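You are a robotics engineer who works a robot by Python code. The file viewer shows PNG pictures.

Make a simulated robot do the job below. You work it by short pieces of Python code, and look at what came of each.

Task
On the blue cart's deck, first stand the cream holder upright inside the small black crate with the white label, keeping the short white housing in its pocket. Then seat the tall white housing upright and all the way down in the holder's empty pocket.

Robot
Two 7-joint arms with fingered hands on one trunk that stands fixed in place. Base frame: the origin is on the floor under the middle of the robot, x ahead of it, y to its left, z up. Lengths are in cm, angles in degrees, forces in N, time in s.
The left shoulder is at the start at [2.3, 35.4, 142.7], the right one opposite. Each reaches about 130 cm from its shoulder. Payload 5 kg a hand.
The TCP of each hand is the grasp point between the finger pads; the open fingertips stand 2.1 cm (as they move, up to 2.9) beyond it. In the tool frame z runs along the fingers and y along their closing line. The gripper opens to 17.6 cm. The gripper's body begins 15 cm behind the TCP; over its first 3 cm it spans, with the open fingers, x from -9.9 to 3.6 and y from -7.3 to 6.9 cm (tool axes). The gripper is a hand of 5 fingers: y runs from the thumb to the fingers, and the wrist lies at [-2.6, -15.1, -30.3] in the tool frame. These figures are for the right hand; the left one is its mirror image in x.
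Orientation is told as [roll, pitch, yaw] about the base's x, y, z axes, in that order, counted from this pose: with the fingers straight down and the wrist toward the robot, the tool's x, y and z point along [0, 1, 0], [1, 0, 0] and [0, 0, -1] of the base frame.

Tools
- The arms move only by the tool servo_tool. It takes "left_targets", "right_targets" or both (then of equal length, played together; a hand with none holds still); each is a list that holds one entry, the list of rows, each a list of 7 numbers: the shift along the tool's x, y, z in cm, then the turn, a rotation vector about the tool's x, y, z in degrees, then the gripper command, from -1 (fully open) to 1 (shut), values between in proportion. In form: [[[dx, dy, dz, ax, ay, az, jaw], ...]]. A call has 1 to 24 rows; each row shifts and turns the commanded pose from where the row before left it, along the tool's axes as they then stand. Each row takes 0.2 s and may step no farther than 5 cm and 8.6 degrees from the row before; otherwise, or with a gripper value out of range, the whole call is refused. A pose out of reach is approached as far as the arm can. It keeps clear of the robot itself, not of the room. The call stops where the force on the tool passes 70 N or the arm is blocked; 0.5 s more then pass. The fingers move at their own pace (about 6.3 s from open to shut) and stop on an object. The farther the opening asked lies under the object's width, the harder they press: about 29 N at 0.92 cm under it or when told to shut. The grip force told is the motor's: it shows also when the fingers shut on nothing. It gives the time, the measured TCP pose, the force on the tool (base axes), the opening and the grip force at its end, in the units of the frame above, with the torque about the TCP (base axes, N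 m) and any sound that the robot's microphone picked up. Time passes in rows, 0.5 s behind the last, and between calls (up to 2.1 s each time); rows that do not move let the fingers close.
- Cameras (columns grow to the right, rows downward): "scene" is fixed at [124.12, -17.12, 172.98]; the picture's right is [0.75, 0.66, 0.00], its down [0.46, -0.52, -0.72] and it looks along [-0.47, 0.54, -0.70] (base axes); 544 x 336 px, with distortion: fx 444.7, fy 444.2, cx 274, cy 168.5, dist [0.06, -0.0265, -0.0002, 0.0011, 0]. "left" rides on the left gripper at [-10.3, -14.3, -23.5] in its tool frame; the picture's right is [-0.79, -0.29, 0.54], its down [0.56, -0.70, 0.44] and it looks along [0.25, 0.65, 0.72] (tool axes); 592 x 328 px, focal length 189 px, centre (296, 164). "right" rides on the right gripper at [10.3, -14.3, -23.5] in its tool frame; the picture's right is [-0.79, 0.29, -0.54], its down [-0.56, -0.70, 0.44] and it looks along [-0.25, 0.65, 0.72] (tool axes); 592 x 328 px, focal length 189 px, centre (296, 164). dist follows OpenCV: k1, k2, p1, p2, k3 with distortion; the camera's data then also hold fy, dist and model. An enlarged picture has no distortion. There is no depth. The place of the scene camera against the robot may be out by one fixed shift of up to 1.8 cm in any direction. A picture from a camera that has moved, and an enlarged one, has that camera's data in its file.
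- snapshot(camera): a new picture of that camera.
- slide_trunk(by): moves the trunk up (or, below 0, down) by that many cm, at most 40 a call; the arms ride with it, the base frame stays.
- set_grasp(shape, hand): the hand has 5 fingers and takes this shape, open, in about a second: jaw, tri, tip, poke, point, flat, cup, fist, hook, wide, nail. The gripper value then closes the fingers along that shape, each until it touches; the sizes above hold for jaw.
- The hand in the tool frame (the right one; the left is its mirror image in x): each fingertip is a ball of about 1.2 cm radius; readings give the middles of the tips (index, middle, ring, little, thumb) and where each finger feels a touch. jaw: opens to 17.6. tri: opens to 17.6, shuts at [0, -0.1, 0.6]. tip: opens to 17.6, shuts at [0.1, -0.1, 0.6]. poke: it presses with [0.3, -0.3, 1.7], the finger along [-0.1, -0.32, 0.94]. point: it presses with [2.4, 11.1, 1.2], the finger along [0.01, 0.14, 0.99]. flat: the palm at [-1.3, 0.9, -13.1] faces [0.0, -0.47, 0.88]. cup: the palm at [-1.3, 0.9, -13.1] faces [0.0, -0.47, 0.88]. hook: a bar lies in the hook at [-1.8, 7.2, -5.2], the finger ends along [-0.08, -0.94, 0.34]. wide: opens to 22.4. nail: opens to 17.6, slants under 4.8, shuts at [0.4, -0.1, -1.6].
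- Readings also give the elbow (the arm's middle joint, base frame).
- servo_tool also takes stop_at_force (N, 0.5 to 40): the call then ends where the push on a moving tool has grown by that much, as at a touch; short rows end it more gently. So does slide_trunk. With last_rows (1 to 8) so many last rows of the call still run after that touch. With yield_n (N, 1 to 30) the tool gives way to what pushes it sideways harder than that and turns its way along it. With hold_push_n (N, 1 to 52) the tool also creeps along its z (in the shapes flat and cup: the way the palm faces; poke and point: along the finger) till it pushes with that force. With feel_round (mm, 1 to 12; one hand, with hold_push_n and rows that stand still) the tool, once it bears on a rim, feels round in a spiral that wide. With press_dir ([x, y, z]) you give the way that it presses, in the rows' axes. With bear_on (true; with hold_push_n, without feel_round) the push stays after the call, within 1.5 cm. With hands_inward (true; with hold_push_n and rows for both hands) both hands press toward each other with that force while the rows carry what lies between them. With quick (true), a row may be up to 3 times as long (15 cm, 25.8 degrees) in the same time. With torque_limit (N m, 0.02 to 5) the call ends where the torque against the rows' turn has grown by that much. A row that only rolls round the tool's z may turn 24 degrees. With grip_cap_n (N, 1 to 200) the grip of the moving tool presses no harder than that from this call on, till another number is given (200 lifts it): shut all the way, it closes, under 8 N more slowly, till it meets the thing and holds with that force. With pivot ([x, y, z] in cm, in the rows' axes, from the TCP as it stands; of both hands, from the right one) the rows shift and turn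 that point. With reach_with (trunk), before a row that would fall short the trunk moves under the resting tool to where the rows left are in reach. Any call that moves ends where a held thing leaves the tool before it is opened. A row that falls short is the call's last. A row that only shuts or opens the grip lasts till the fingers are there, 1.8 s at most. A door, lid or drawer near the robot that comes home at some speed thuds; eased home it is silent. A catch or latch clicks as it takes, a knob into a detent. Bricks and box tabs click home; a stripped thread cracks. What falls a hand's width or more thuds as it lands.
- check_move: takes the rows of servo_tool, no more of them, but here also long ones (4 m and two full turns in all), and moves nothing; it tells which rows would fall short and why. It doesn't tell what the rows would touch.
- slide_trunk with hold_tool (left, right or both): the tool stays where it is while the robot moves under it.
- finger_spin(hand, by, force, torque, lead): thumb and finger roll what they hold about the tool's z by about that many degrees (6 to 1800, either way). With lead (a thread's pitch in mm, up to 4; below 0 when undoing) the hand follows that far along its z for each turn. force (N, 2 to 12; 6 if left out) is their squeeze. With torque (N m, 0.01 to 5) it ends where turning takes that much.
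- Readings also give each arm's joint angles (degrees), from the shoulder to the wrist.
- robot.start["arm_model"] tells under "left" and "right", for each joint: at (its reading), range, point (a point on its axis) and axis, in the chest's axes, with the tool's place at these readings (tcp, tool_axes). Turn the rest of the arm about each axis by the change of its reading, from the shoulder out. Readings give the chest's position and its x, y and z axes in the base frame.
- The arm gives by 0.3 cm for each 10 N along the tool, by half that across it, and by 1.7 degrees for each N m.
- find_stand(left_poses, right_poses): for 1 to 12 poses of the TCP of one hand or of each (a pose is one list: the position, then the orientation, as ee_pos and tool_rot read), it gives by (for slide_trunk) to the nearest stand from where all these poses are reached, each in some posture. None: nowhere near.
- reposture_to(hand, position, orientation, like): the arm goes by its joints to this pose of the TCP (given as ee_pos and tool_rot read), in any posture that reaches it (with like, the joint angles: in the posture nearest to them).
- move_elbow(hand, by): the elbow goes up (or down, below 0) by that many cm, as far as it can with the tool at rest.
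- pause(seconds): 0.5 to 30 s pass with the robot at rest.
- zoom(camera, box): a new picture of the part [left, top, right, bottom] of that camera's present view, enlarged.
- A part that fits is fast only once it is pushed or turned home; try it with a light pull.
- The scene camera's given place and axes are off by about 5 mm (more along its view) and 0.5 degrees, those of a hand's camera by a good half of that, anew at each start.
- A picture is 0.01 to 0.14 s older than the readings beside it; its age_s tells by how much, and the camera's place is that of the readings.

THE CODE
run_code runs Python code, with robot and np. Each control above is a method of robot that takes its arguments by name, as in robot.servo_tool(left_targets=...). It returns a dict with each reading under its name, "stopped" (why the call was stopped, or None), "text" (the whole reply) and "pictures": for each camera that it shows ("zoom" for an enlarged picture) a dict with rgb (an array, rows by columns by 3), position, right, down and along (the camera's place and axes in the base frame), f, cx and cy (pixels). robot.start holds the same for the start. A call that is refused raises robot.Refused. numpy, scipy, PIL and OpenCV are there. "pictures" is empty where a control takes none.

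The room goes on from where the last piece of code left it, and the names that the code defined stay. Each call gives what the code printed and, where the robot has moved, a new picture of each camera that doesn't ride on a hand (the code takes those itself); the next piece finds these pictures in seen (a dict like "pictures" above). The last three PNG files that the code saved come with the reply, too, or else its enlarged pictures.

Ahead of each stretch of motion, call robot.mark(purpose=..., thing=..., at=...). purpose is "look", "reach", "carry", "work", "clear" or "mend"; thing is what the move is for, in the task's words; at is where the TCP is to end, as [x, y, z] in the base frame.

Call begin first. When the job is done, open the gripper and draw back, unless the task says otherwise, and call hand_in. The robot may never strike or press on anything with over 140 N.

Request:
begin()

```text
The code runs in /workdir/runs/start0.
time_s: 0.0
left_ee_pos: [52.18, 64.79, 97.86]
left_tool_rot: [0.2, 0.1, 0.1]
left_wrist_force: [0.2, 1.0, 0.4]
left_wrist_torque: [0.03, -0.02, 0.03]
left_grip_width: 17.58
left_gripper_force: 0.1
left_shape: jaw
left_fingertips: [[-1.03, 10.02, 0.52], [1.86, 10.02, 0.66], [4.84, 10.08, -0.03], [7.46, 9.74, -3.15], [-0.06, -10.02, 0.32]]
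left_joint angles: [-20.2, 45.9, 30.7, 129.1, 50.4, -78.9, 10.3]
left_elbow: [-6.63, 72.37, 110.6]
right_ee_pos: [73.06, 9.71, 92.26]
right_tool_rot: [0.1, 0.0, -0.2]
right_wrist_force: [0.2, 0.2, -0.1]
right_wrist_torque: [0.01, 0.0, 0.01]
right_grip_width: 17.58
right_gripper_force: 0.0
right_shape: jaw
right_fingertips: [[1.13, 10.01, 0.53], [-1.85, 10.02, 0.72], [-4.83, 10.09, 0.02], [-7.53, 9.8, -3.26], [0.0, -10.05, 0.41]]
right_joint angles: [57.1, 5.7, -74.0, 93.0, -160.5, 92.7, -105.9]
right_elbow: [44.38, -36.95, 115.93]
trunk travel left (down, up): [-58.5, 21.6]
chest position: [2.41, -0.01, 142.65]
chest axes: [[0.9997, -0.0002, -0.0254], [0.0002, 1.0, -0.0001], [0.0254, 0.0001, 0.9997]]
at 0 s; pictures: scene
```

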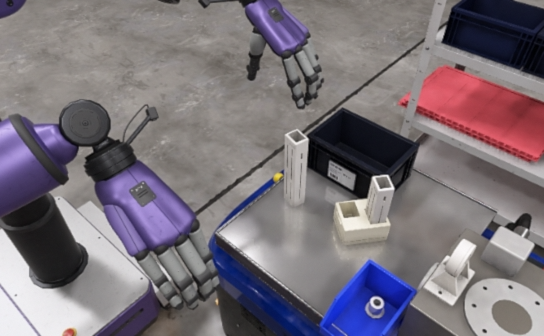

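```python
from PIL import Image
import json
print({k:v for k,v in robot.start.items() if k not in ('pictures','text')})
def save(p,name,scale=1):
    im=Image.fromarray(p['rgb'])
    if scale!=1: im=im.resize((int(im.width*scale),int(im.height*scale)),Image.LANCZOS)
    im.save(name)
s=robot.snapshot(camera='scene')['pictures']['scene']
print({k:v for k,v in s.items() if k!='rgb'})
save(s,'scene.png',2.5)
l=robot.snapshot(camera='left')['pictures']['left']; save(l,'l.png',2)
r=robot.snapshot(camera='right')['pictures']['right']; save(r,'r.png',2)
print({k:v for k,v in l.items() if k!='rgb'})
print({k:v for k,v in r.items() if k!='rgb'})
```

```text
{'stopped': None, 'time_s': 0.0, 'left_ee_pos': [52.18, 64.79, 97.86], 'left_tool_rot': [0.2, 0.1, 0.1], 'left_wrist_force': [0.2, 1.0, 0.4], 'left_wrist_torque': [0.03, -0.02, 0.03], 'left_grip_width': 17.58, 'left_gripper_force': 0.1, 'left_shape': 'jaw', 'left_fingertips': [[-1.03, 10.02, 0.52], [1.86, 10.02, 0.66], [4.84, 10.08, -0.03], [7.46, 9.74, -3.15], [-0.06, -10.02, 0.32]], 'left_joint angles': [-20.2, 45.9, 30.7, 129.1, 50.4, -78.9, 10.3], 'left_elbow': [-6.63, 72.37, 110.6], 'right_ee_pos': [73.06, 9.71, 92.26], 'right_tool_rot': [0.1, 0.0, -0.2], 'right_wrist_force': [0.2, 0.2, -0.1], 'right_wrist_torque': [0.01, 0.0, 0.01], 'right_grip_width': 17.58, 'right_gripper_force': 0.0, 'right_shape': 'jaw', 'right_fingertips': [[1.13, 10.01, 0.53], [-1.85, 10.02, 0.72], [-4.83, 10.09, 0.02], [-7.53, 9.8, -3.26], [0.0, -10.05, 0.41]], 'right_joint angles': [57.1, 5.7, -74.0, 93.0, -160.5, 92.7, -105.9], 'right_elbow': [44.38, -36.95, 115.93], 'trunk travel left (down, up)': [-58.5, 21.6], 'chest position': [2.41, -0.01, 142.65], 'chest axes': [[0.9997, -0.0002, -0.0254], [0.0002, 1.0, -0.0001], [0.0254, 0.0001, 0.9997]],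 'arm_model': {'left': {'at': [-20.22, 45.91, 30.69, 129.07, 50.35, -78.95, 10.35], 'range': [[-66.0, 170.0], [-23.0, 147.0], [-147.0, 147.0], [2.0, 144.0], [-164.0, 164.0], [-115.0, 115.0], [-172.0, 172.0]], 'point': [[-0.03, 26.82, 0.03], [-0.03, 35.39, 0.03], [-3.49, 46.15, -9.8], [-8.14, 72.56, -32.51], [6.19, 72.82, -27.46], [33.45, 67.27, -13.03], [36.92, 67.29, -17.3]], 'axis': [[0.0, -1.0, -0.0001], [0.9432, 0.0, -0.3322], [0.2312, -0.7183, 0.6562], [0.2763, -0.5983, -0.7522], [-0.87, 0.177, -0.4603], [-0.1382, -0.9835, -0.1169], [-0.6314, -0.0034, 0.7755]], 'slides': [False, False, False, False, False, False, False], 'tcp': [49.65, 64.77, -42.72], 'tool_axes': [[-0.0011, 1.0, 0.0035], [0.9993, 0.001, 0.0375], [0.0375, 0.0035, -0.9993]]}, 'right': {'at': [57.05, 5.73, -73.96, 93.0, -160.5, 92.67, -105.93], 'range': [[-66.0, 170.0], [-23.0, 147.0], [-147.0, 147.0], [2.0, 144.0], [-164.0, 164.0], [-115.0, 115.0], [-172.0, 172.0]], 'point': [[-0.03, -26.86, 0.02], [-0.03, -35.43, 0.02], [12.59, -36.93, -7.91], [42.87, -36.9, -25.73], [48.72, -22.92, -24.53], [54.48, 7.16, -17.93], [57.95, 7.16, -22.19]], 'axis': [[0.0, -1.0, -0.0001], [-0.5319, 0.0001, -0.8468], [0.8426, -0.0998, -0.5293], [0.4878, -0.2751, 0.8284], [0.1838, 0.9601, 0.2106], [-0.7447, 0.2759, -0.6077], [0.6323, 0.0004, -0.7747]], 'slides': [False, False, False, False, False, False, False], 'tcp': [70.71, 9.81, -47.59], 'tool_axes': [[0.001, 1.0, 0.0013], [0.9992, -0.001, 0.0387], [0.0387, 0.0012, -0.9992]]}}}
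{'position': array([124.12, -17.12, 172.98]), 'right': array([0.7518, 0.6594, 0.    ]), 'down': array([ 0.4601, -0.5245, -0.7164]), 'along': array([-0.4725,  0.5386, -0.6977]), 'f': 444.7, 'cx': 274.0, 'cy': 168.5, 'fy': 444.2, 'dist': array([ 0.06  , -0.0265, -0.0002,  0.0011,  0.    ]), 'model': 'radial', 'age_s': 0.022}
{'position': array([ 37.89,  54.44, 121.55]), 'right': array([-0.2881, -0.7897, -0.5416]), 'down': array([-0.7034,  0.5583, -0.4399]), 'along': array([ 0.6499,  0.2542, -0.7163]), 'f': 188.8, 'cx': 296.0, 'cy': 164.0, 'age_s': 0.051}
{'position': array([ 58.86,  20.05, 115.83]), 'right': array([ 0.2886, -0.7923,  0.5376]), 'down': array([-0.7041, -0.556 , -0.4418]), 'along': array([ 0.6489, -0.251 , -0.7183]), 'f': 188.8, 'cx': 296.0, 'cy': 164.0, 'age_s': 0.037}
at 0 s; pictures: scene.png, l.png, r.png
```

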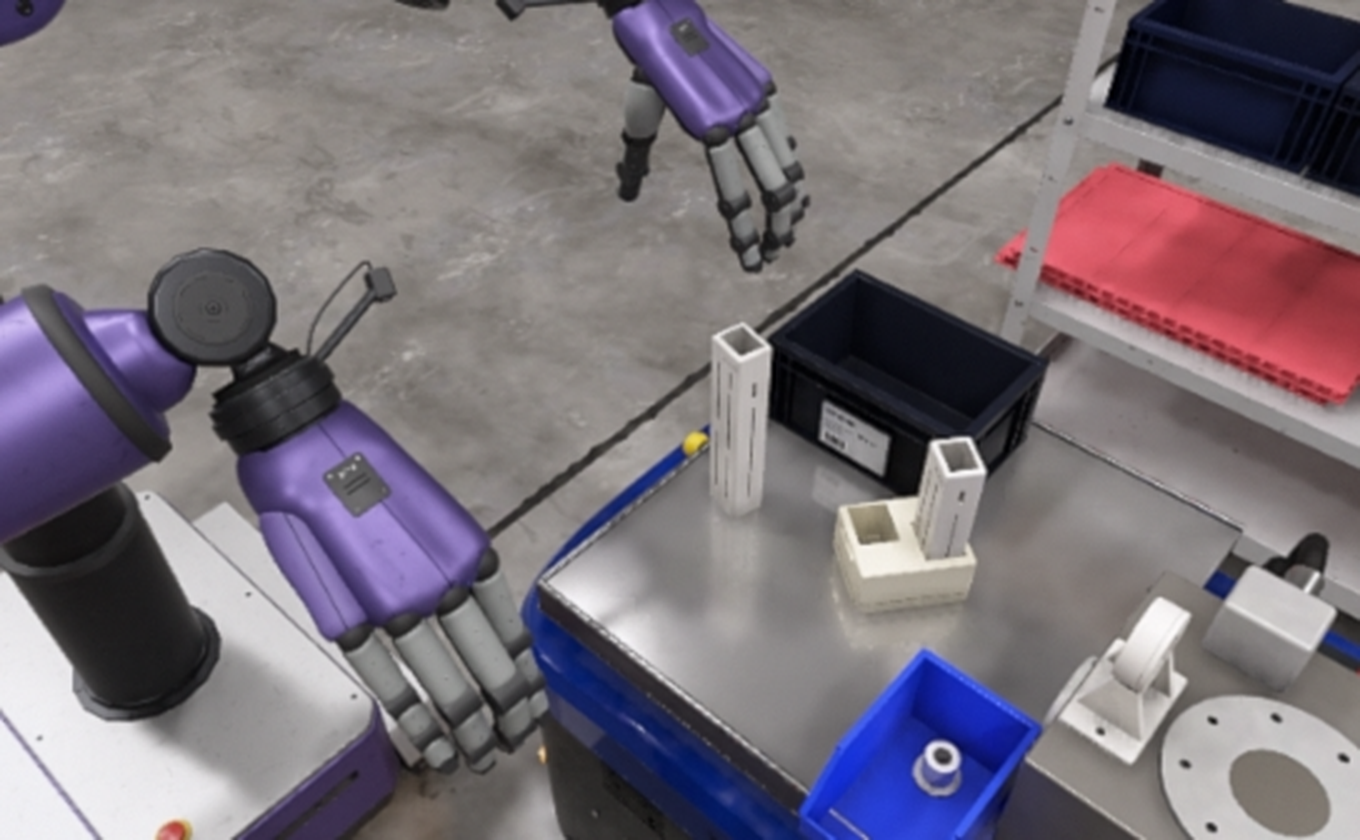

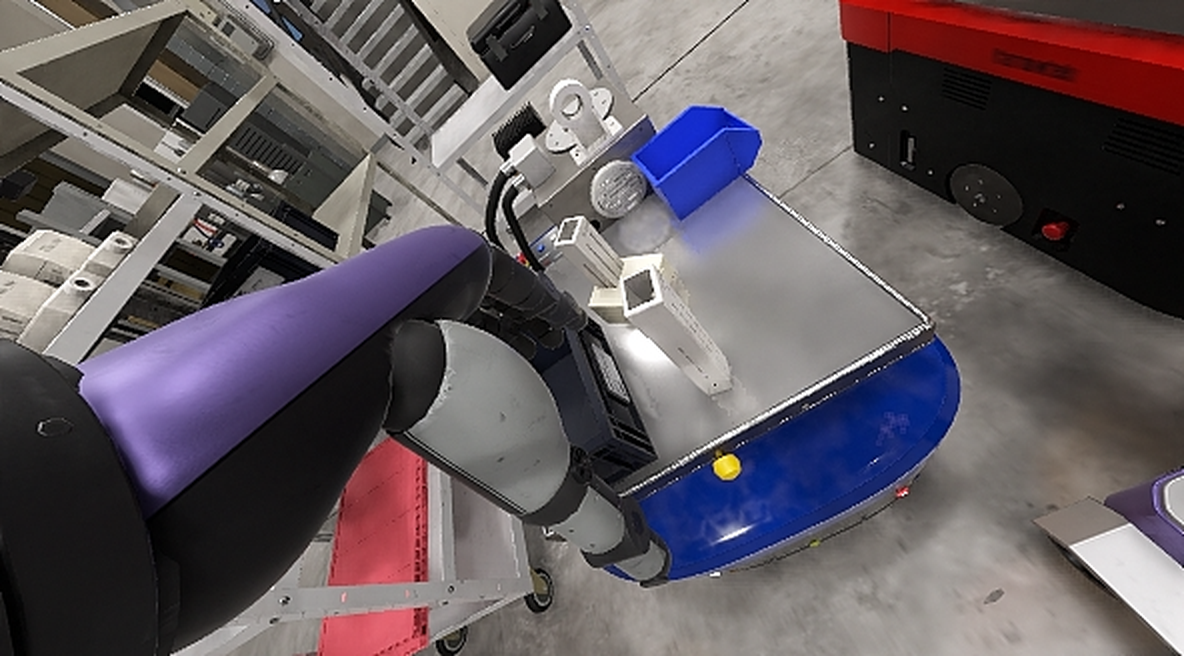

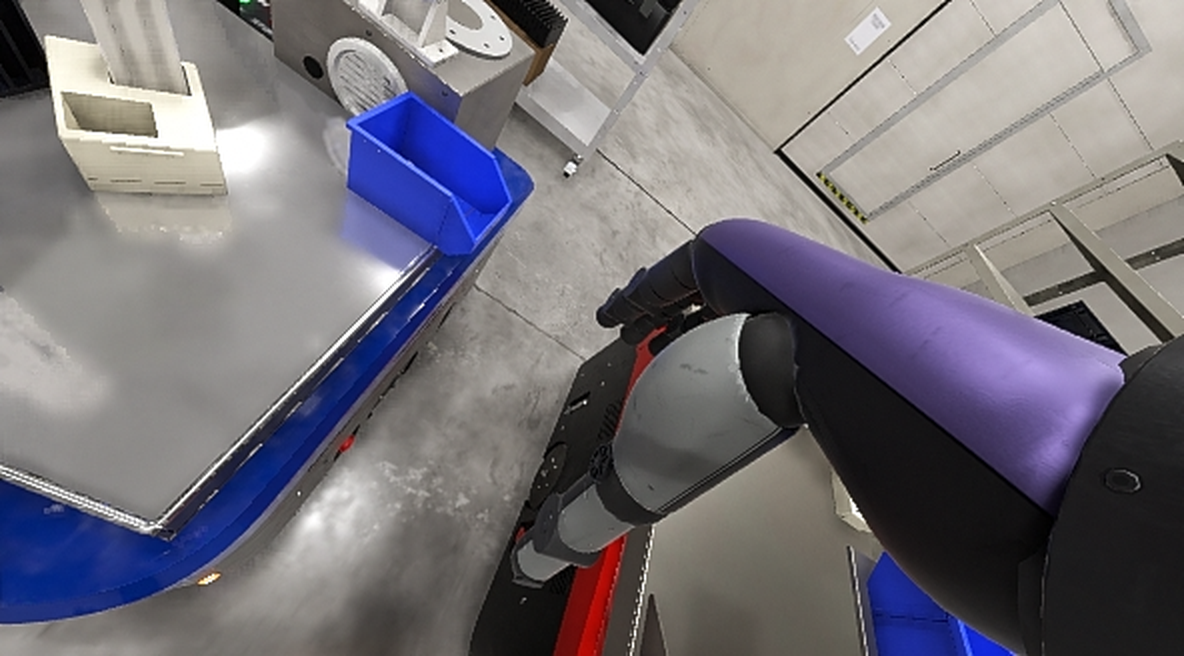

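```python
Z={}
def zoom(cam,box,name):
    p=robot.zoom(camera=cam,box=box)['pictures']['zoom']
    Z[name]=p
    print(name,p['rgb'].shape,{k:v for k,v in p.items() if k!='rgb'})
    save(p,name+'.png')
    return p
zoom('scene',[320,165,410,255],'s_hold')
zoom('scene',[255,120,345,210],'s_tall')
zoom('scene',[295,95,430,215],'s_crate')
```

```text
s_hold (333, 544, 3) {'position': array([124.12, -17.12, 172.98]), 'right': array([0.7518, 0.6594, 0.    ]), 'down': array([ 0.4601, -0.5245, -0.7164]), 'along': array([-0.4725,  0.5386, -0.6977]), 'f': 1647.5, 'cx': -63.3, 'cy': 12.8, 'age_s': 0.022}
s_tall (333, 544, 3) {'position': array([124.12, -17.12, 172.98]), 'right': array([0.7518, 0.6594, 0.    ]), 'down': array([ 0.4601, -0.5245, -0.7164]), 'along': array([-0.4725,  0.5386, -0.6977]), 'f': 1644.6, 'cx': 176.0, 'cy': 179.2, 'age_s': 0.022}
s_crate (333, 544, 3) {'position': array([124.12, -17.12, 172.98]), 'right': array([0.7518, 0.6594, 0.    ]), 'down': array([ 0.4601, -0.5245, -0.7164]), 'along': array([-0.4725,  0.5386, -0.6977]), 'f': 1233.9, 'cx': 28.1, 'cy': 203.6, 'age_s': 0.022}
at 0 s; pictures: s_hold.png, s_tall.png, s_crate.png
```

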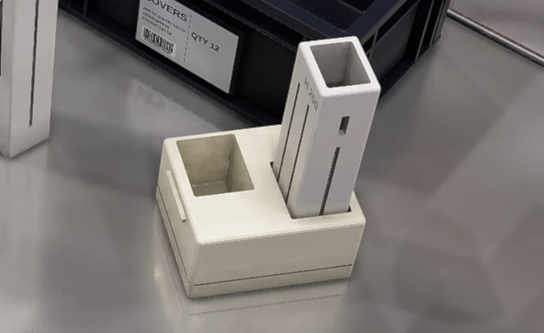

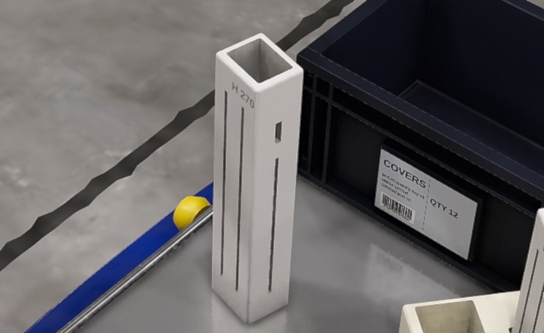

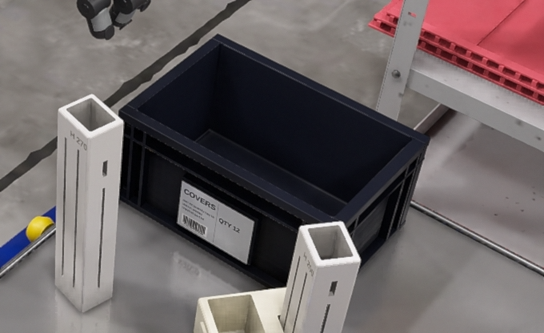

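```python
from PIL import ImageDraw
def zoom(cam,box,name,scale=2.5,grid=True,pr=False):
    p=robot.zoom(camera=cam,box=box)['pictures']['zoom']
    Z[name]=p
    if pr: print(name,p['rgb'].shape,{k:v for k,v in p.items() if k!='rgb'})
    show(name,scale=scale)
    return p
def show(name,scale=2.5,pts=None,lines=None,out=None,gamma=1):
    p=Z[name]
    a=p['rgb']
    if gamma!=1: a=(255*(a/255.)**gamma).astype(np.uint8)
    im=Image.fromarray(a)
    im=im.resize((int(im.width*scale),int(im.height*scale)),Image.BICUBIC)
    d=ImageDraw.Draw(im)
    if pts is not None:
        for q in pts:
            u,v=proj(p,q); u=(u+.5)*scale; v=(v+.5)*scale
            d.ellipse([u-2,v-2,u+2,v+2],fill=(255,0,0))
    if lines is not None:
        for a_,b_ in lines:
            u,v=(proj(p,a_)+.5)*scale; u2,v2=(proj(p,b_)+.5)*scale
            d.line([u,v,u2,v2],fill=(255,0,0),width=1)
    im.save(out or name+'.png')
def proj(p,X):
    d=np.array(X,float)-p['position']
    z=d@p['along']
    return np.array([p['cx']+p['f']*(d@p['right'])/z-.5, p['cy']+p['f']*(d@p['down'])/z-.5])
def ray(p,u,v,scale=2.5):
    u=u/scale; v=v/scale
    d=p['along']+p['right']*(u-p['cx'])/p['f']+p['down']*(v-p['cy'])/p['f']
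    return p['position'],d/np.linalg.norm(d)
def onz(p,u,v,z,scale=2.5):
    o,d=ray(p,u,v,scale); return o+d*(z-o[2])/d[2]
def tri(*rs):
    A=np.zeros((3,3));b=np.zeros(3)
    for o,d in rs:
        M=np.eye(3)-np.outer(d,d);A+=M;b+=M@o
    X=np.linalg.solve(A,b)
    return X,[round(float(np.linalg.norm(np.cross(X-o,d))),2) for o,d in rs]
zoom('scene',[315,170,405,250],'s_hold')
zoom('right',[0,0,160,110],'r_hold',pr=True)
zoom('left',[255,100,385,205],'l_hold',pr=True)
```

```text
r_hold (328, 592, 3) {'position': array([ 58.86,  20.05, 115.83]), 'right': array([ 0.2886, -0.7923,  0.5376]), 'down': array([-0.7041, -0.556 , -0.4418]), 'along': array([ 0.6489, -0.251 , -0.7183]), 'f': 562.8, 'cx': 882.6, 'cy': 489.0, 'age_s': 0.037}
l_hold (328, 592, 3) {'position': array([ 37.89,  54.44, 121.55]), 'right': array([-0.2881, -0.7897, -0.5416]), 'down': array([-0.7034,  0.5583, -0.4399]), 'along': array([ 0.6499,  0.2542, -0.7163]), 'f': 589.6, 'cx': 221.0, 'cy': 199.9, 'age_s': 0.051}
at 0 s; pictures: s_hold.png, r_hold.png, l_hold.png
```

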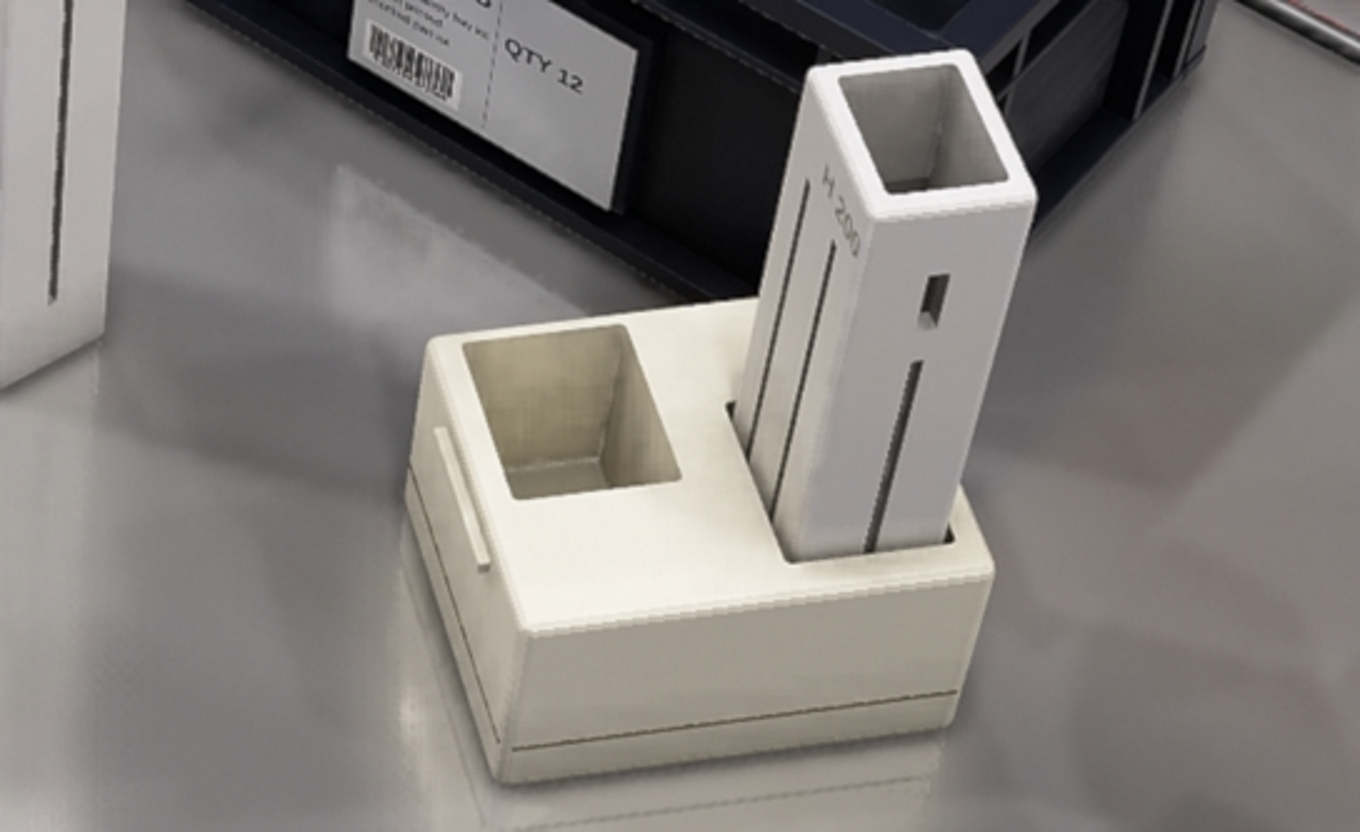

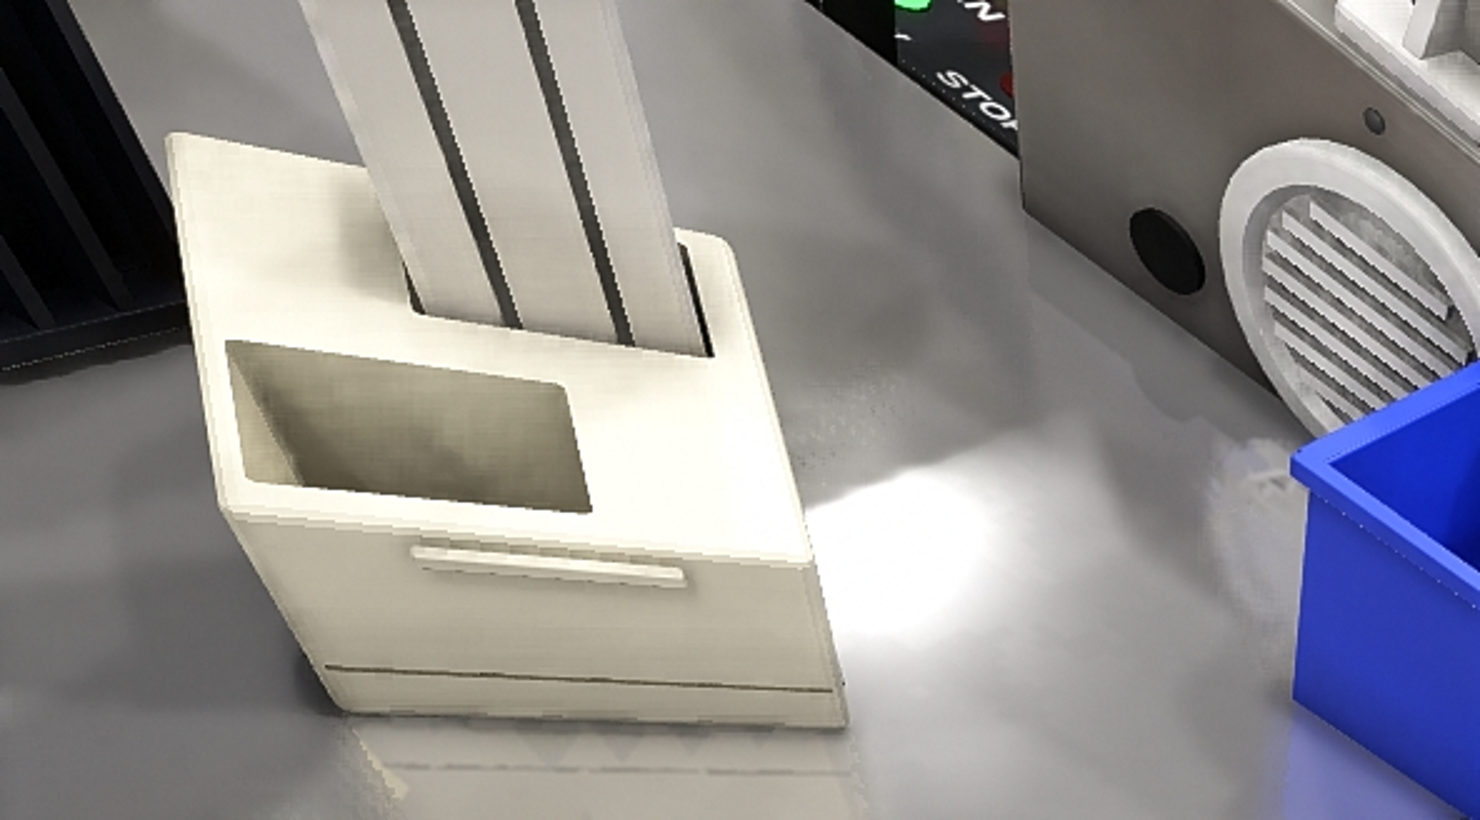

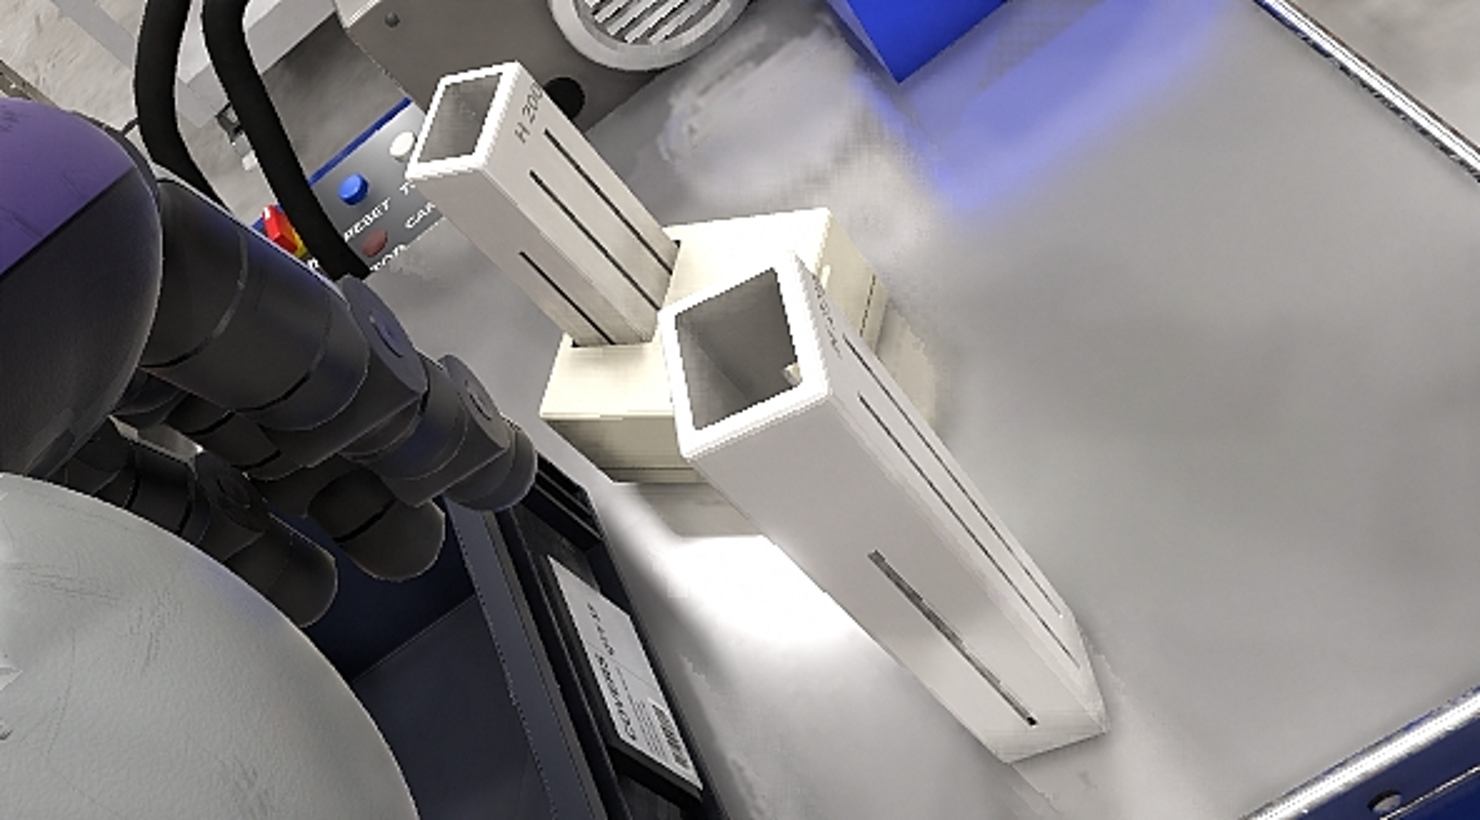

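```python
np.set_printoptions(precision=2,suppress=True)
S,R_,L=Z['s_hold'],Z['r_hold'],Z['l_hold']
for n,s_,r_,l_ in [('A',(430,337),(222,513),None),('B',(523,634),(812,562),(829,208)),('C',(997,570),(728,237),None),('D',None,(167,131),(540,416)),
 ('P1',(461,343),(245,481),None),('P2',(514,501),(592,514),None),('P3',(683,480),(566,384),None),('P4',(624,323),(224,338),None),
 ('Q1',(724,402),(413,313),None),('Q2',(787,563),(716,359),(681,240)),
 ('Ab',(405,497),(341,712),None),('Bb',(502,786),(848,728),None),
 ('T1',(810,68),None,(486,170)),('T2',(868,219),None,(518,62)),('T3',(1039,200),None,(442,77)),('T4',(968,48),None,(407,178))]:
    rs=[ray(p,*q) for p,q in ((S,s_),(R_,r_),(L,l_)) if q]
    print(n,*tri(*rs))
zoom('scene',[255,122,345,212],'s_tall')
zoom('scene',[300,100,425,200],'s_crate'); show('s_crate',gamma=0.5)
zoom('left',[230,140,380,270],'l_crate'); show('l_crate',gamma=0.6)
```

```text
A [79.77 60.94 72.22] [0.74, 0.74]
B [87.87 54.09 72.1 ] [0.62, 0.63, 0.18]
C [96.5  64.19 72.47] [0.64, 0.64]
D [88.77 71.29 71.21] [0.09, 0.09]
P1 [80.67 61.2  72.5 ] [0.68, 0.68]
P2 [85.17 57.34 72.61] [0.65, 0.65]
P3 [88.31 61.05 72.63] [0.66, 0.66]
P4 [83.78 64.93 72.51] [0.68, 0.68]
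Q1 [87.58 64.31 72.52] [0.66, 0.66]
Q2 [92.03 60.69 72.26] [0.71, 0.67, 0.23]
Ab [79.76 60.79 65.25] [0.7, 0.7]
Bb [87.94 54.02 65.29] [0.7, 0.7]
T1 [87.59 64.78 85.99] [0.49, 0.49]
T2 [91.69 61.28 86.14] [0.27, 0.27]
T3 [94.63 64.64 86.12] [0.35, 0.35]
T4 [90.41 68.04 86.14] [0.47, 0.47]
at 0 s; pictures: s_tall.png, s_crate.png, l_crate.png
```

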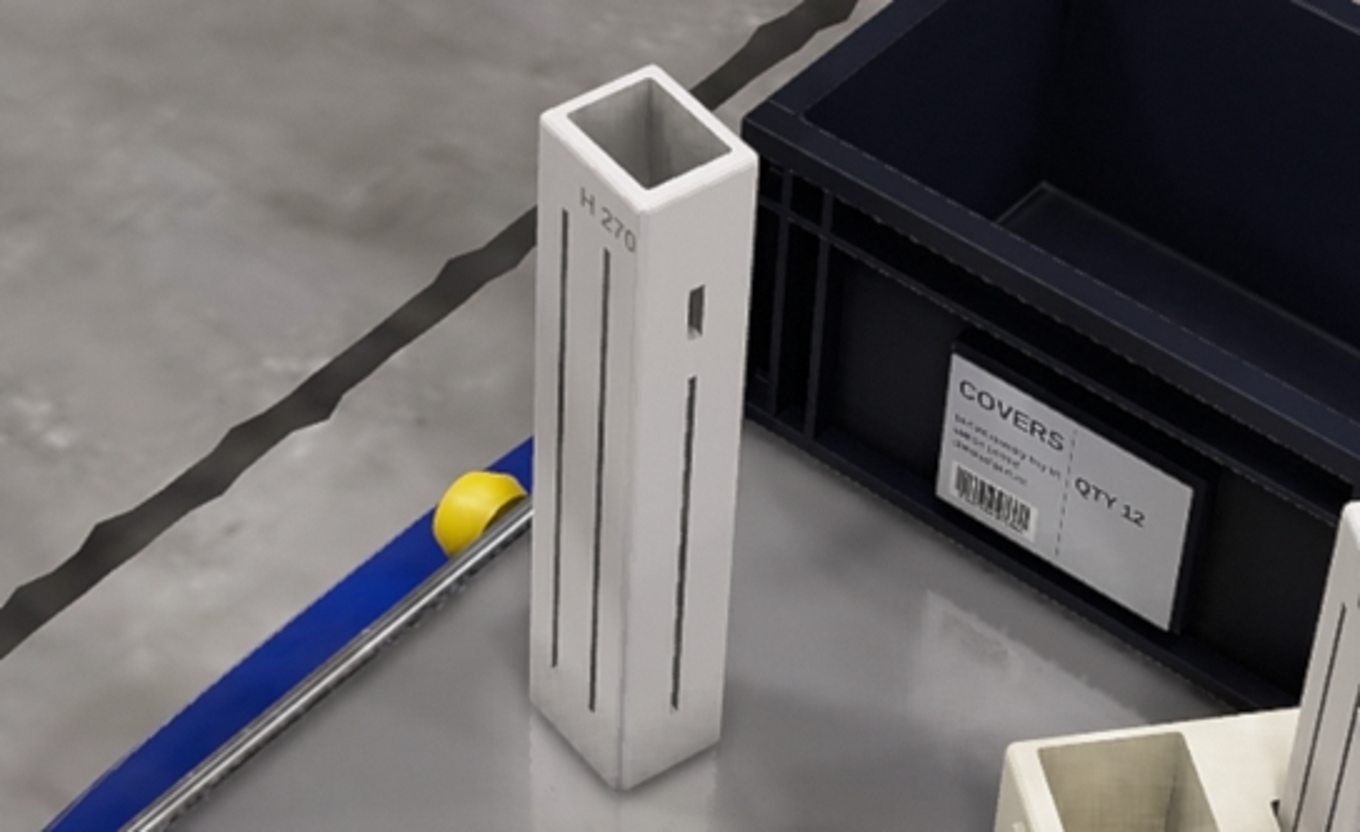

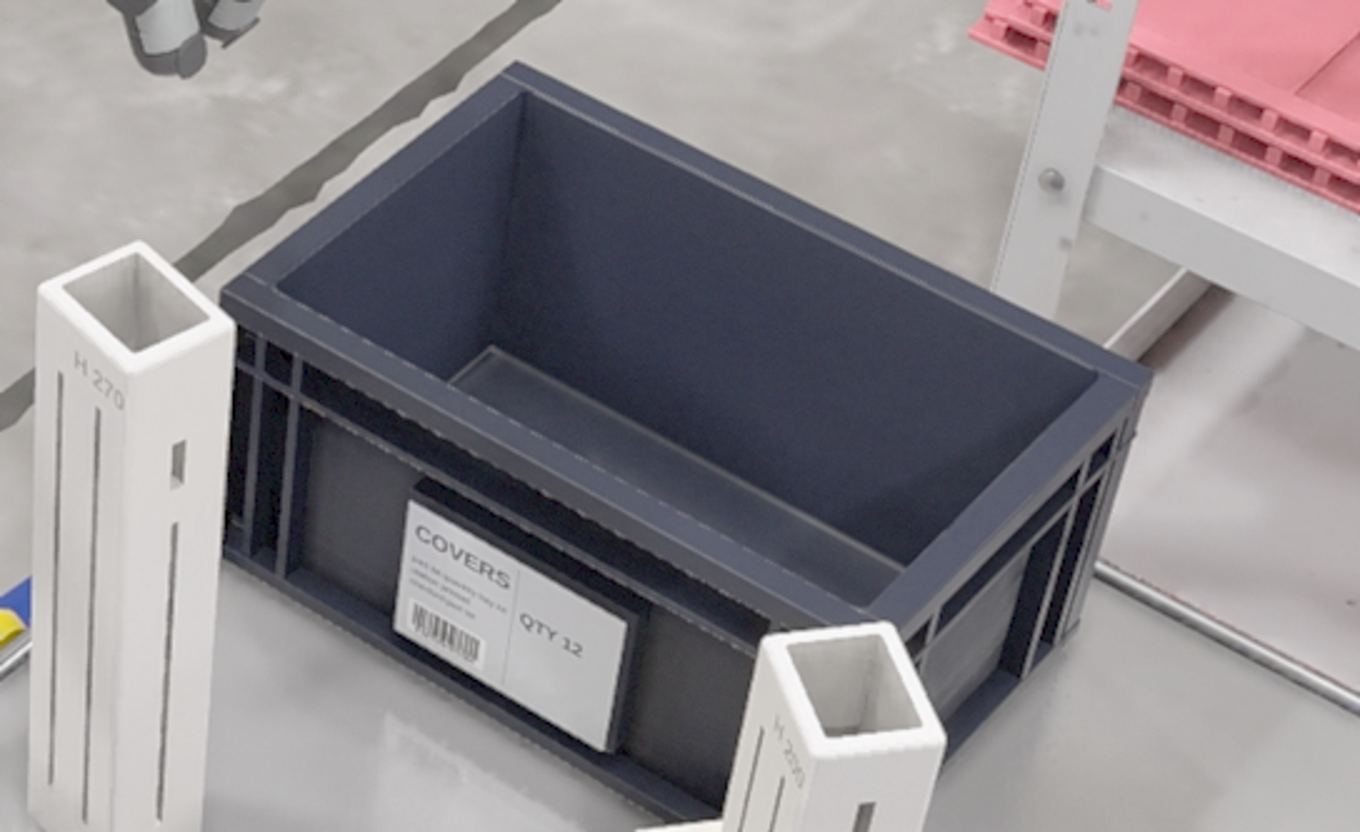

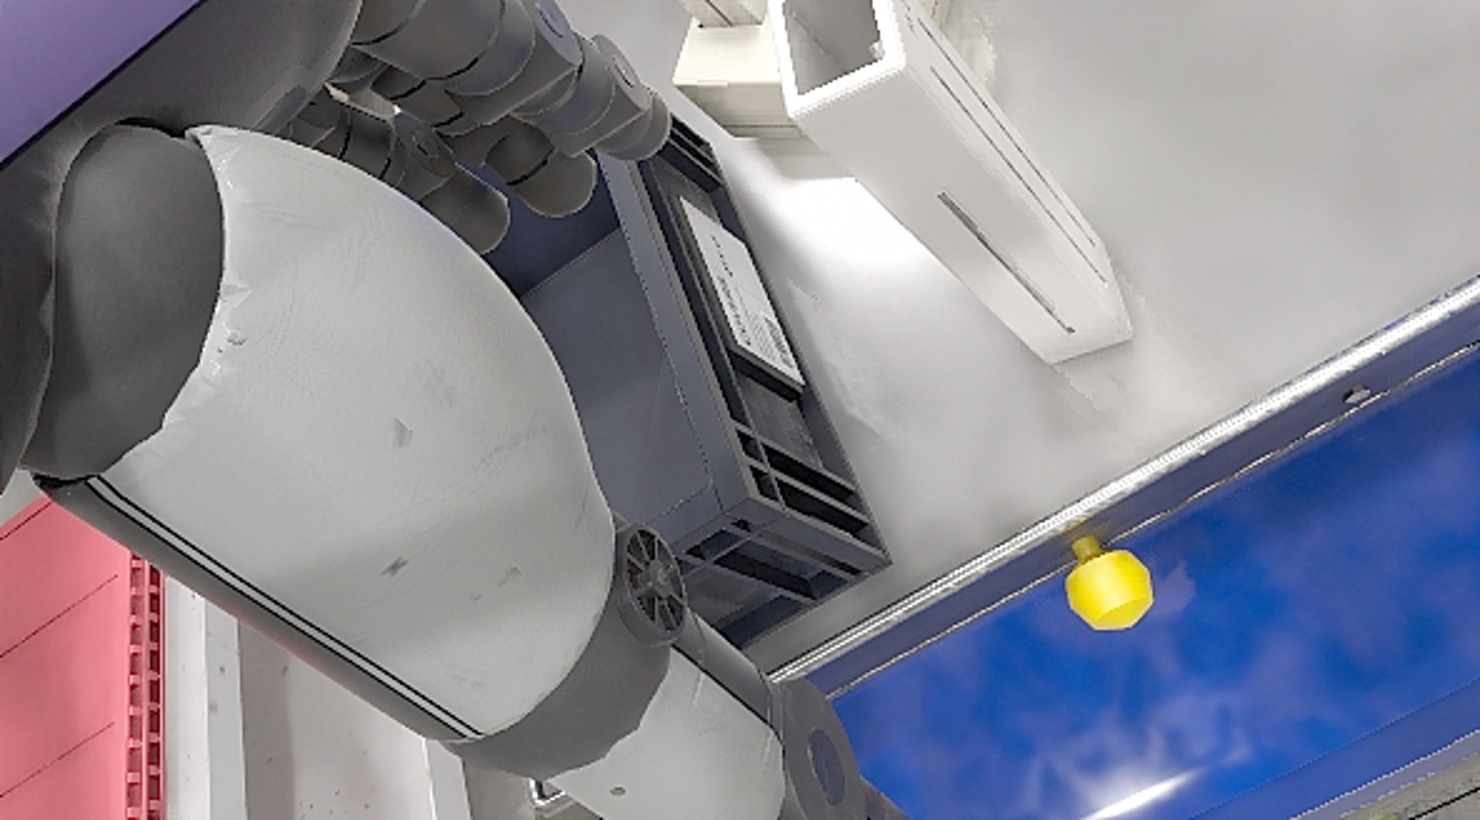

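```python
from scipy.spatial.transform import Rotation as Rot
R0=np.array([[0,1,0],[1,0,0],[0,0,-1.]]).T
def Rof(rpy): return Rot.from_euler('xyz',rpy,degrees=True).as_matrix()@R0
def rpyof(R): return Rot.from_matrix(R@R0.T).as_euler('xyz',degrees=True)
st=robot.start
def tips(st,h): return np.array(st[h+'_ee_pos'])+np.array(st[h+'_fingertips'])@Rof(st[h+'_tool_rot']).T
zoom('scene',[235,30,335,115],'s_lh'); show('s_lh',pts=tips(st,'left'),gamma=.7)
zoom('scene',[140,240,240,320],'s_rh'); show('s_rh',pts=tips(st,'right'),gamma=.7)
zoom('scene',[344,0,544,200],'s_rack')
```

```text
at 0 s; pictures: s_lh.png, s_rh.png, s_rack.png
```

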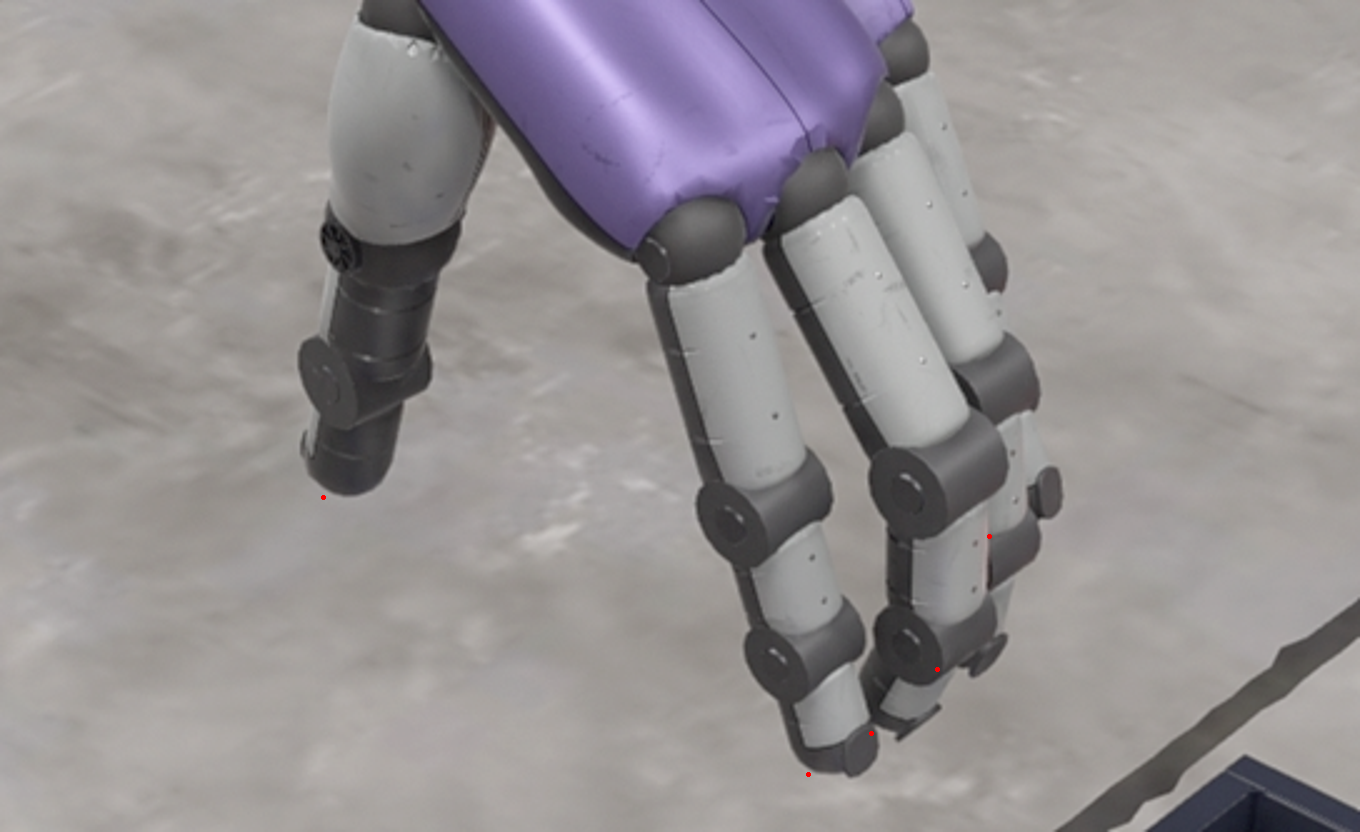

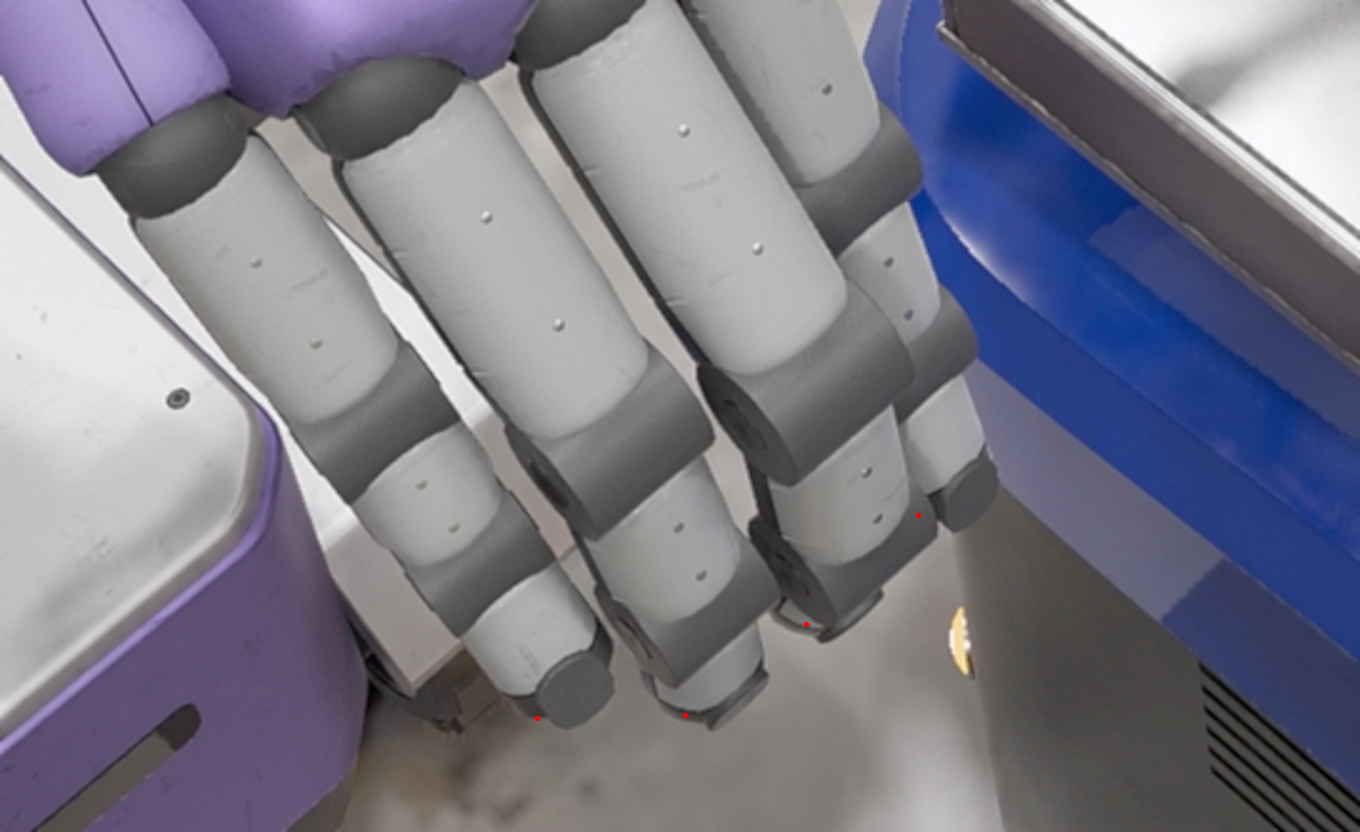

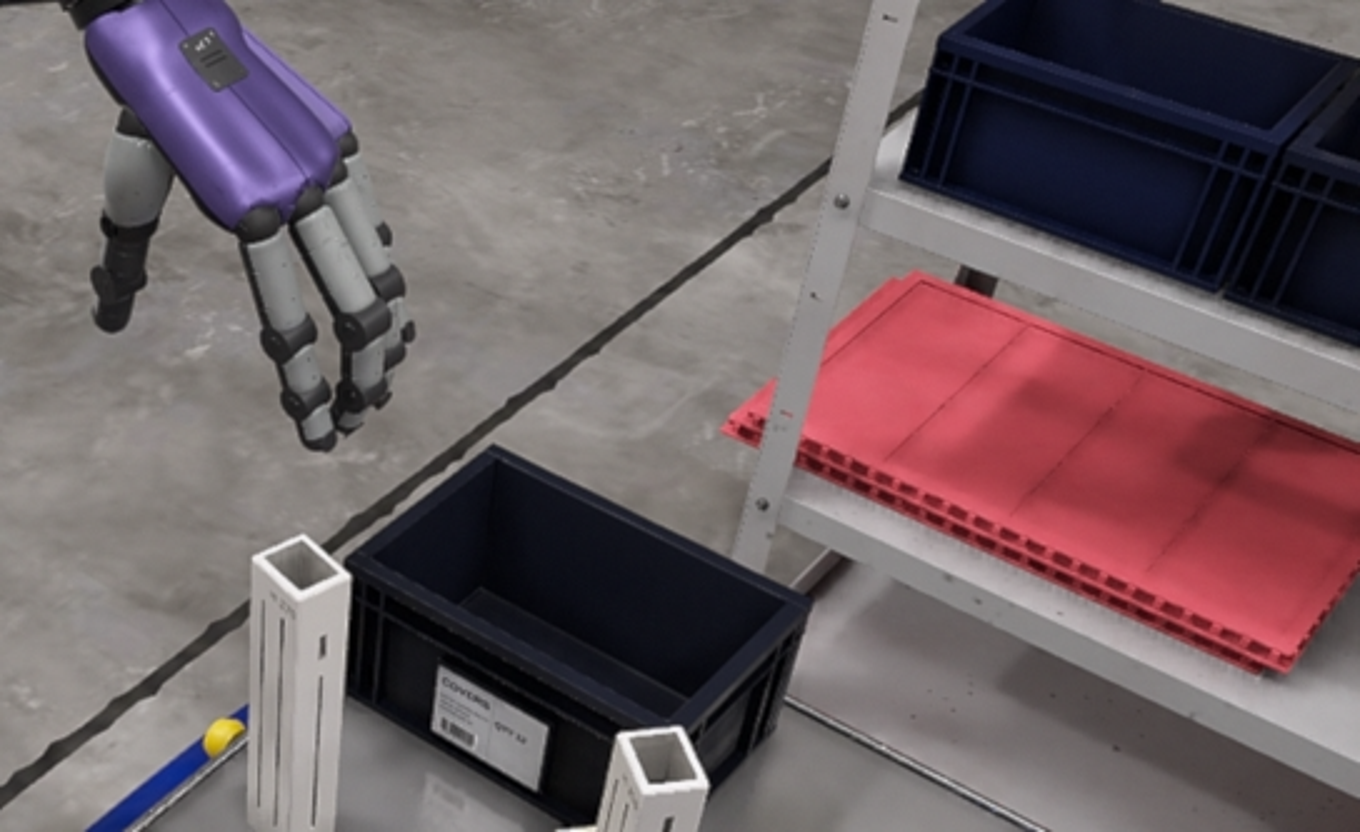

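```python
from scipy.optimize import least_squares
def camfix(p,d):
    Rm=Rot.from_rotvec(np.radians(d[3:6])).as_matrix()
    q=dict(p); q['position']=p['position']+d[:3]
    for k in('right','down','along'): q[k]=Rm@p[k]
    return q
def pix(p,X): return (proj(p,X)+.5)*2.5
obs={
'A':[('s_hold',430,337),('r_hold',222,513)],'B':[('s_hold',523,634),('r_hold',812,562),('l_hold',829,208)],'C':[('s_hold',997,570),('r_hold',728,237)],'D':[('r_hold',167,131),('l_hold',540,416)],
'P1':[('s_hold',461,343),('r_hold',245,481)],'P2':[('s_hold',514,501),('r_hold',592,514)],'P3':[('s_hold',683,480),('r_hold',566,384)],'P4':[('s_hold',624,323),('r_hold',224,338)],
'Q1':[('s_hold',724,402),('r_hold',413,313)],'Q2':[('s_hold',787,563),('r_hold',716,359),('l_hold',681,240)],
'Ab':[('s_hold',405,497),('r_hold',341,712)],'Bb':[('s_hold',502,786),('r_hold',848,728)],
'T1':[('s_hold',810,68),('l_hold',486,170)],'T2':[('s_hold',868,219),('l_hold',518,62)],'T3':[('s_hold',1039,200),('l_hold',442,77)],'T4':[('s_hold',968,48),('l_hold',407,178)],
'U1':[('s_tall',538,117),('l_hold',831,397)],'U2':[('s_tall',643,213),('l_hold',793,250)],'U3':[('s_tall',760,157),('l_hold',657,313)],'U4':[('s_tall',653,63),('l_hold',686,462)],
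'u1':[('s_tall',565,115),('l_hold',803,384)],'u2':[('s_tall',648,191),('l_hold',778,266)],'u3':[('s_tall',735,149),('l_hold',673,317)],'u4':[('s_tall',650,78),('l_hold',696,432)],
'U1b':[('s_tall',529,700),('l_hold',1110,731)],
'K1':[('s_crate',220,290),('l_crate',751,496)],
'L1':[('s_crate',410,500),('l_crate',738,343)],'L2':[('s_crate',628,622),('l_crate',680,197)],'L3':[('s_crate',606,752),('l_crate',744,245)],'L4':[('s_crate',393,628),('l_crate',805,385)],
'bin':[('r_hold',1294,698),('l_hold',898,82)],'hole':[('r_hold',1167,251),('l_hold',560,100)],
}
del obs['hole']
known=[('s_lh',349,454,tips(st,'left')[4]),('s_lh',829,733,tips(st,'left')[0]),('s_rh',551,676,tips(st,'right')[3]),('s_rh',945,478,tips(st,'right')[0])]
names=list(obs)
X0=np.array([tri(*[ray(Z[o[0]],o[1],o[2]) for o in obs[n]])[0] for n in names])
ci={'s':0,'l':1,'r':2}
def res(x):
    c=x[:18].reshape(3,6); X=x[18:].reshape(-1,3); r=[]
    C={k:camfix(Z[k],c[ci[k[0]]]) for k in Z}
    for n,Xi in zip(names,X):
        for k,u,v in obs[n]: r+=list((pix(C[k],Xi)-(u,v))/3)
    for k,u,v,Xi in known: r+=list((pix(C[k],Xi)-(u,v))/(6 if k=='s_lh' else 12))
    r+=list(c[0,:3]/1.1)+list(c[0,3:]/.4)
    for j in(1,2): r+=list(c[j,:3]/.25)+list(c[j,3:]/.25)
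    P=dict(zip(names,X))
    r+=[(P['U1b'][2]-P['Ab'][2])/.15,(P['U1b'][2]-P['Bb'][2])/.15]
    return np.array(r)
sol=least_squares(res,np.r_[np.zeros(18),X0.ravel()])
cfix=sol.x[:18].reshape(3,6); P=dict(zip(names,sol.x[18:].reshape(-1,3)))
print(cfix,sol.cost)
for n in names: print(n,P[n])
Sc=camfix(Z['s_crate'],cfix[0])
zt=P['K1'][2]
for q in [(220,290),(516,61),(1153,374),(274,287),(524,91),(1099,374),(866,608)]: print(q,onz(Sc,*q,zt))
for z in (65,65.5,66,66.5,67): print(onz(Sc,493,347,z))
```

```text
[[-0.05  0.26 -0.12 -0.52 -0.23  0.3 ]
 [-0.05 -0.21  0.02  0.05  0.02 -0.3 ]
 [-0.1   0.08 -0.05  0.    0.11  0.13]] 7.937929028040659
A [79.64 60.62 71.59]
B [87.83 53.69 71.75]
C [96.36 63.94 71.87]
D [88.03 70.62 71.91]
P1 [80.53 60.91 71.88]
P2 [85.06 57.11 71.95]
P3 [88.18 60.78 72.01]
P4 [83.63 64.61 71.93]
Q1 [87.43 64.01 71.93]
Q2 [91.96 60.23 71.97]
Ab [79.63 60.58 64.46]
Bb [87.89 53.86 64.46]
T1 [87.74 64.11 85.57]
T2 [91.82 60.53 85.71]
T3 [94.74 63.91 85.72]
T4 [90.53 67.34 85.74]
U1 [62.61 56.66 91.26]
U2 [67.81 55.38 91.24]
U3 [68.91 59.6  91.34]
U4 [63.63 60.89 91.29]
u1 [63.34 57.07 91.48]
u2 [67.45 55.98 91.47]
u3 [68.22 59.22 91.5 ]
u4 [64.14 60.19 91.45]
U1b [62.67 56.64 64.46]
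K1 [58.86 72.24 79.03]
L1 [68.62 72.18 73.96]
L2 [78.64 72.26 73.89]
L3 [78.73 72.24 66.81]
L4 [68.61 72.11 66.95]
bin [99.69 46.89 64.56]
(220, 290) [58.84 72.29 79.03]
(516, 61) [58.95 91.95 79.03]
(1153, 374) [88.47 91.85 79.03]
(274, 287) [60.31 73.82 79.03]
(524, 91) [60.38 90.49 79.03]
(1099, 374) [86.94 90.49 79.03]
(866, 608) [86.94 73.86 79.03]
[60.51 90.55 65.  ]
[60.8  90.05 65.5 ]
[61.1  89.55 66.  ]
[61.39 89.05 66.5 ]
[61.69 88.55 67.  ]
at 0 s; pictures: none, as the robot has not moved
```

```python
zoom('scene',[215,0,365,115],'s_lh2'); show('s_lh2',gamma=.7)
zoom('scene',[70,130,250,320],'s_rh2'); show('s_rh2',gamma=.7)
zoom('right',[230,90,500,310],'r_h'); show('r_h',gamma=.55,pts=tips(st,'right'))
```

```text
at 0 s; pictures: s_lh2.png, s_rh2.png, r_h.png
```

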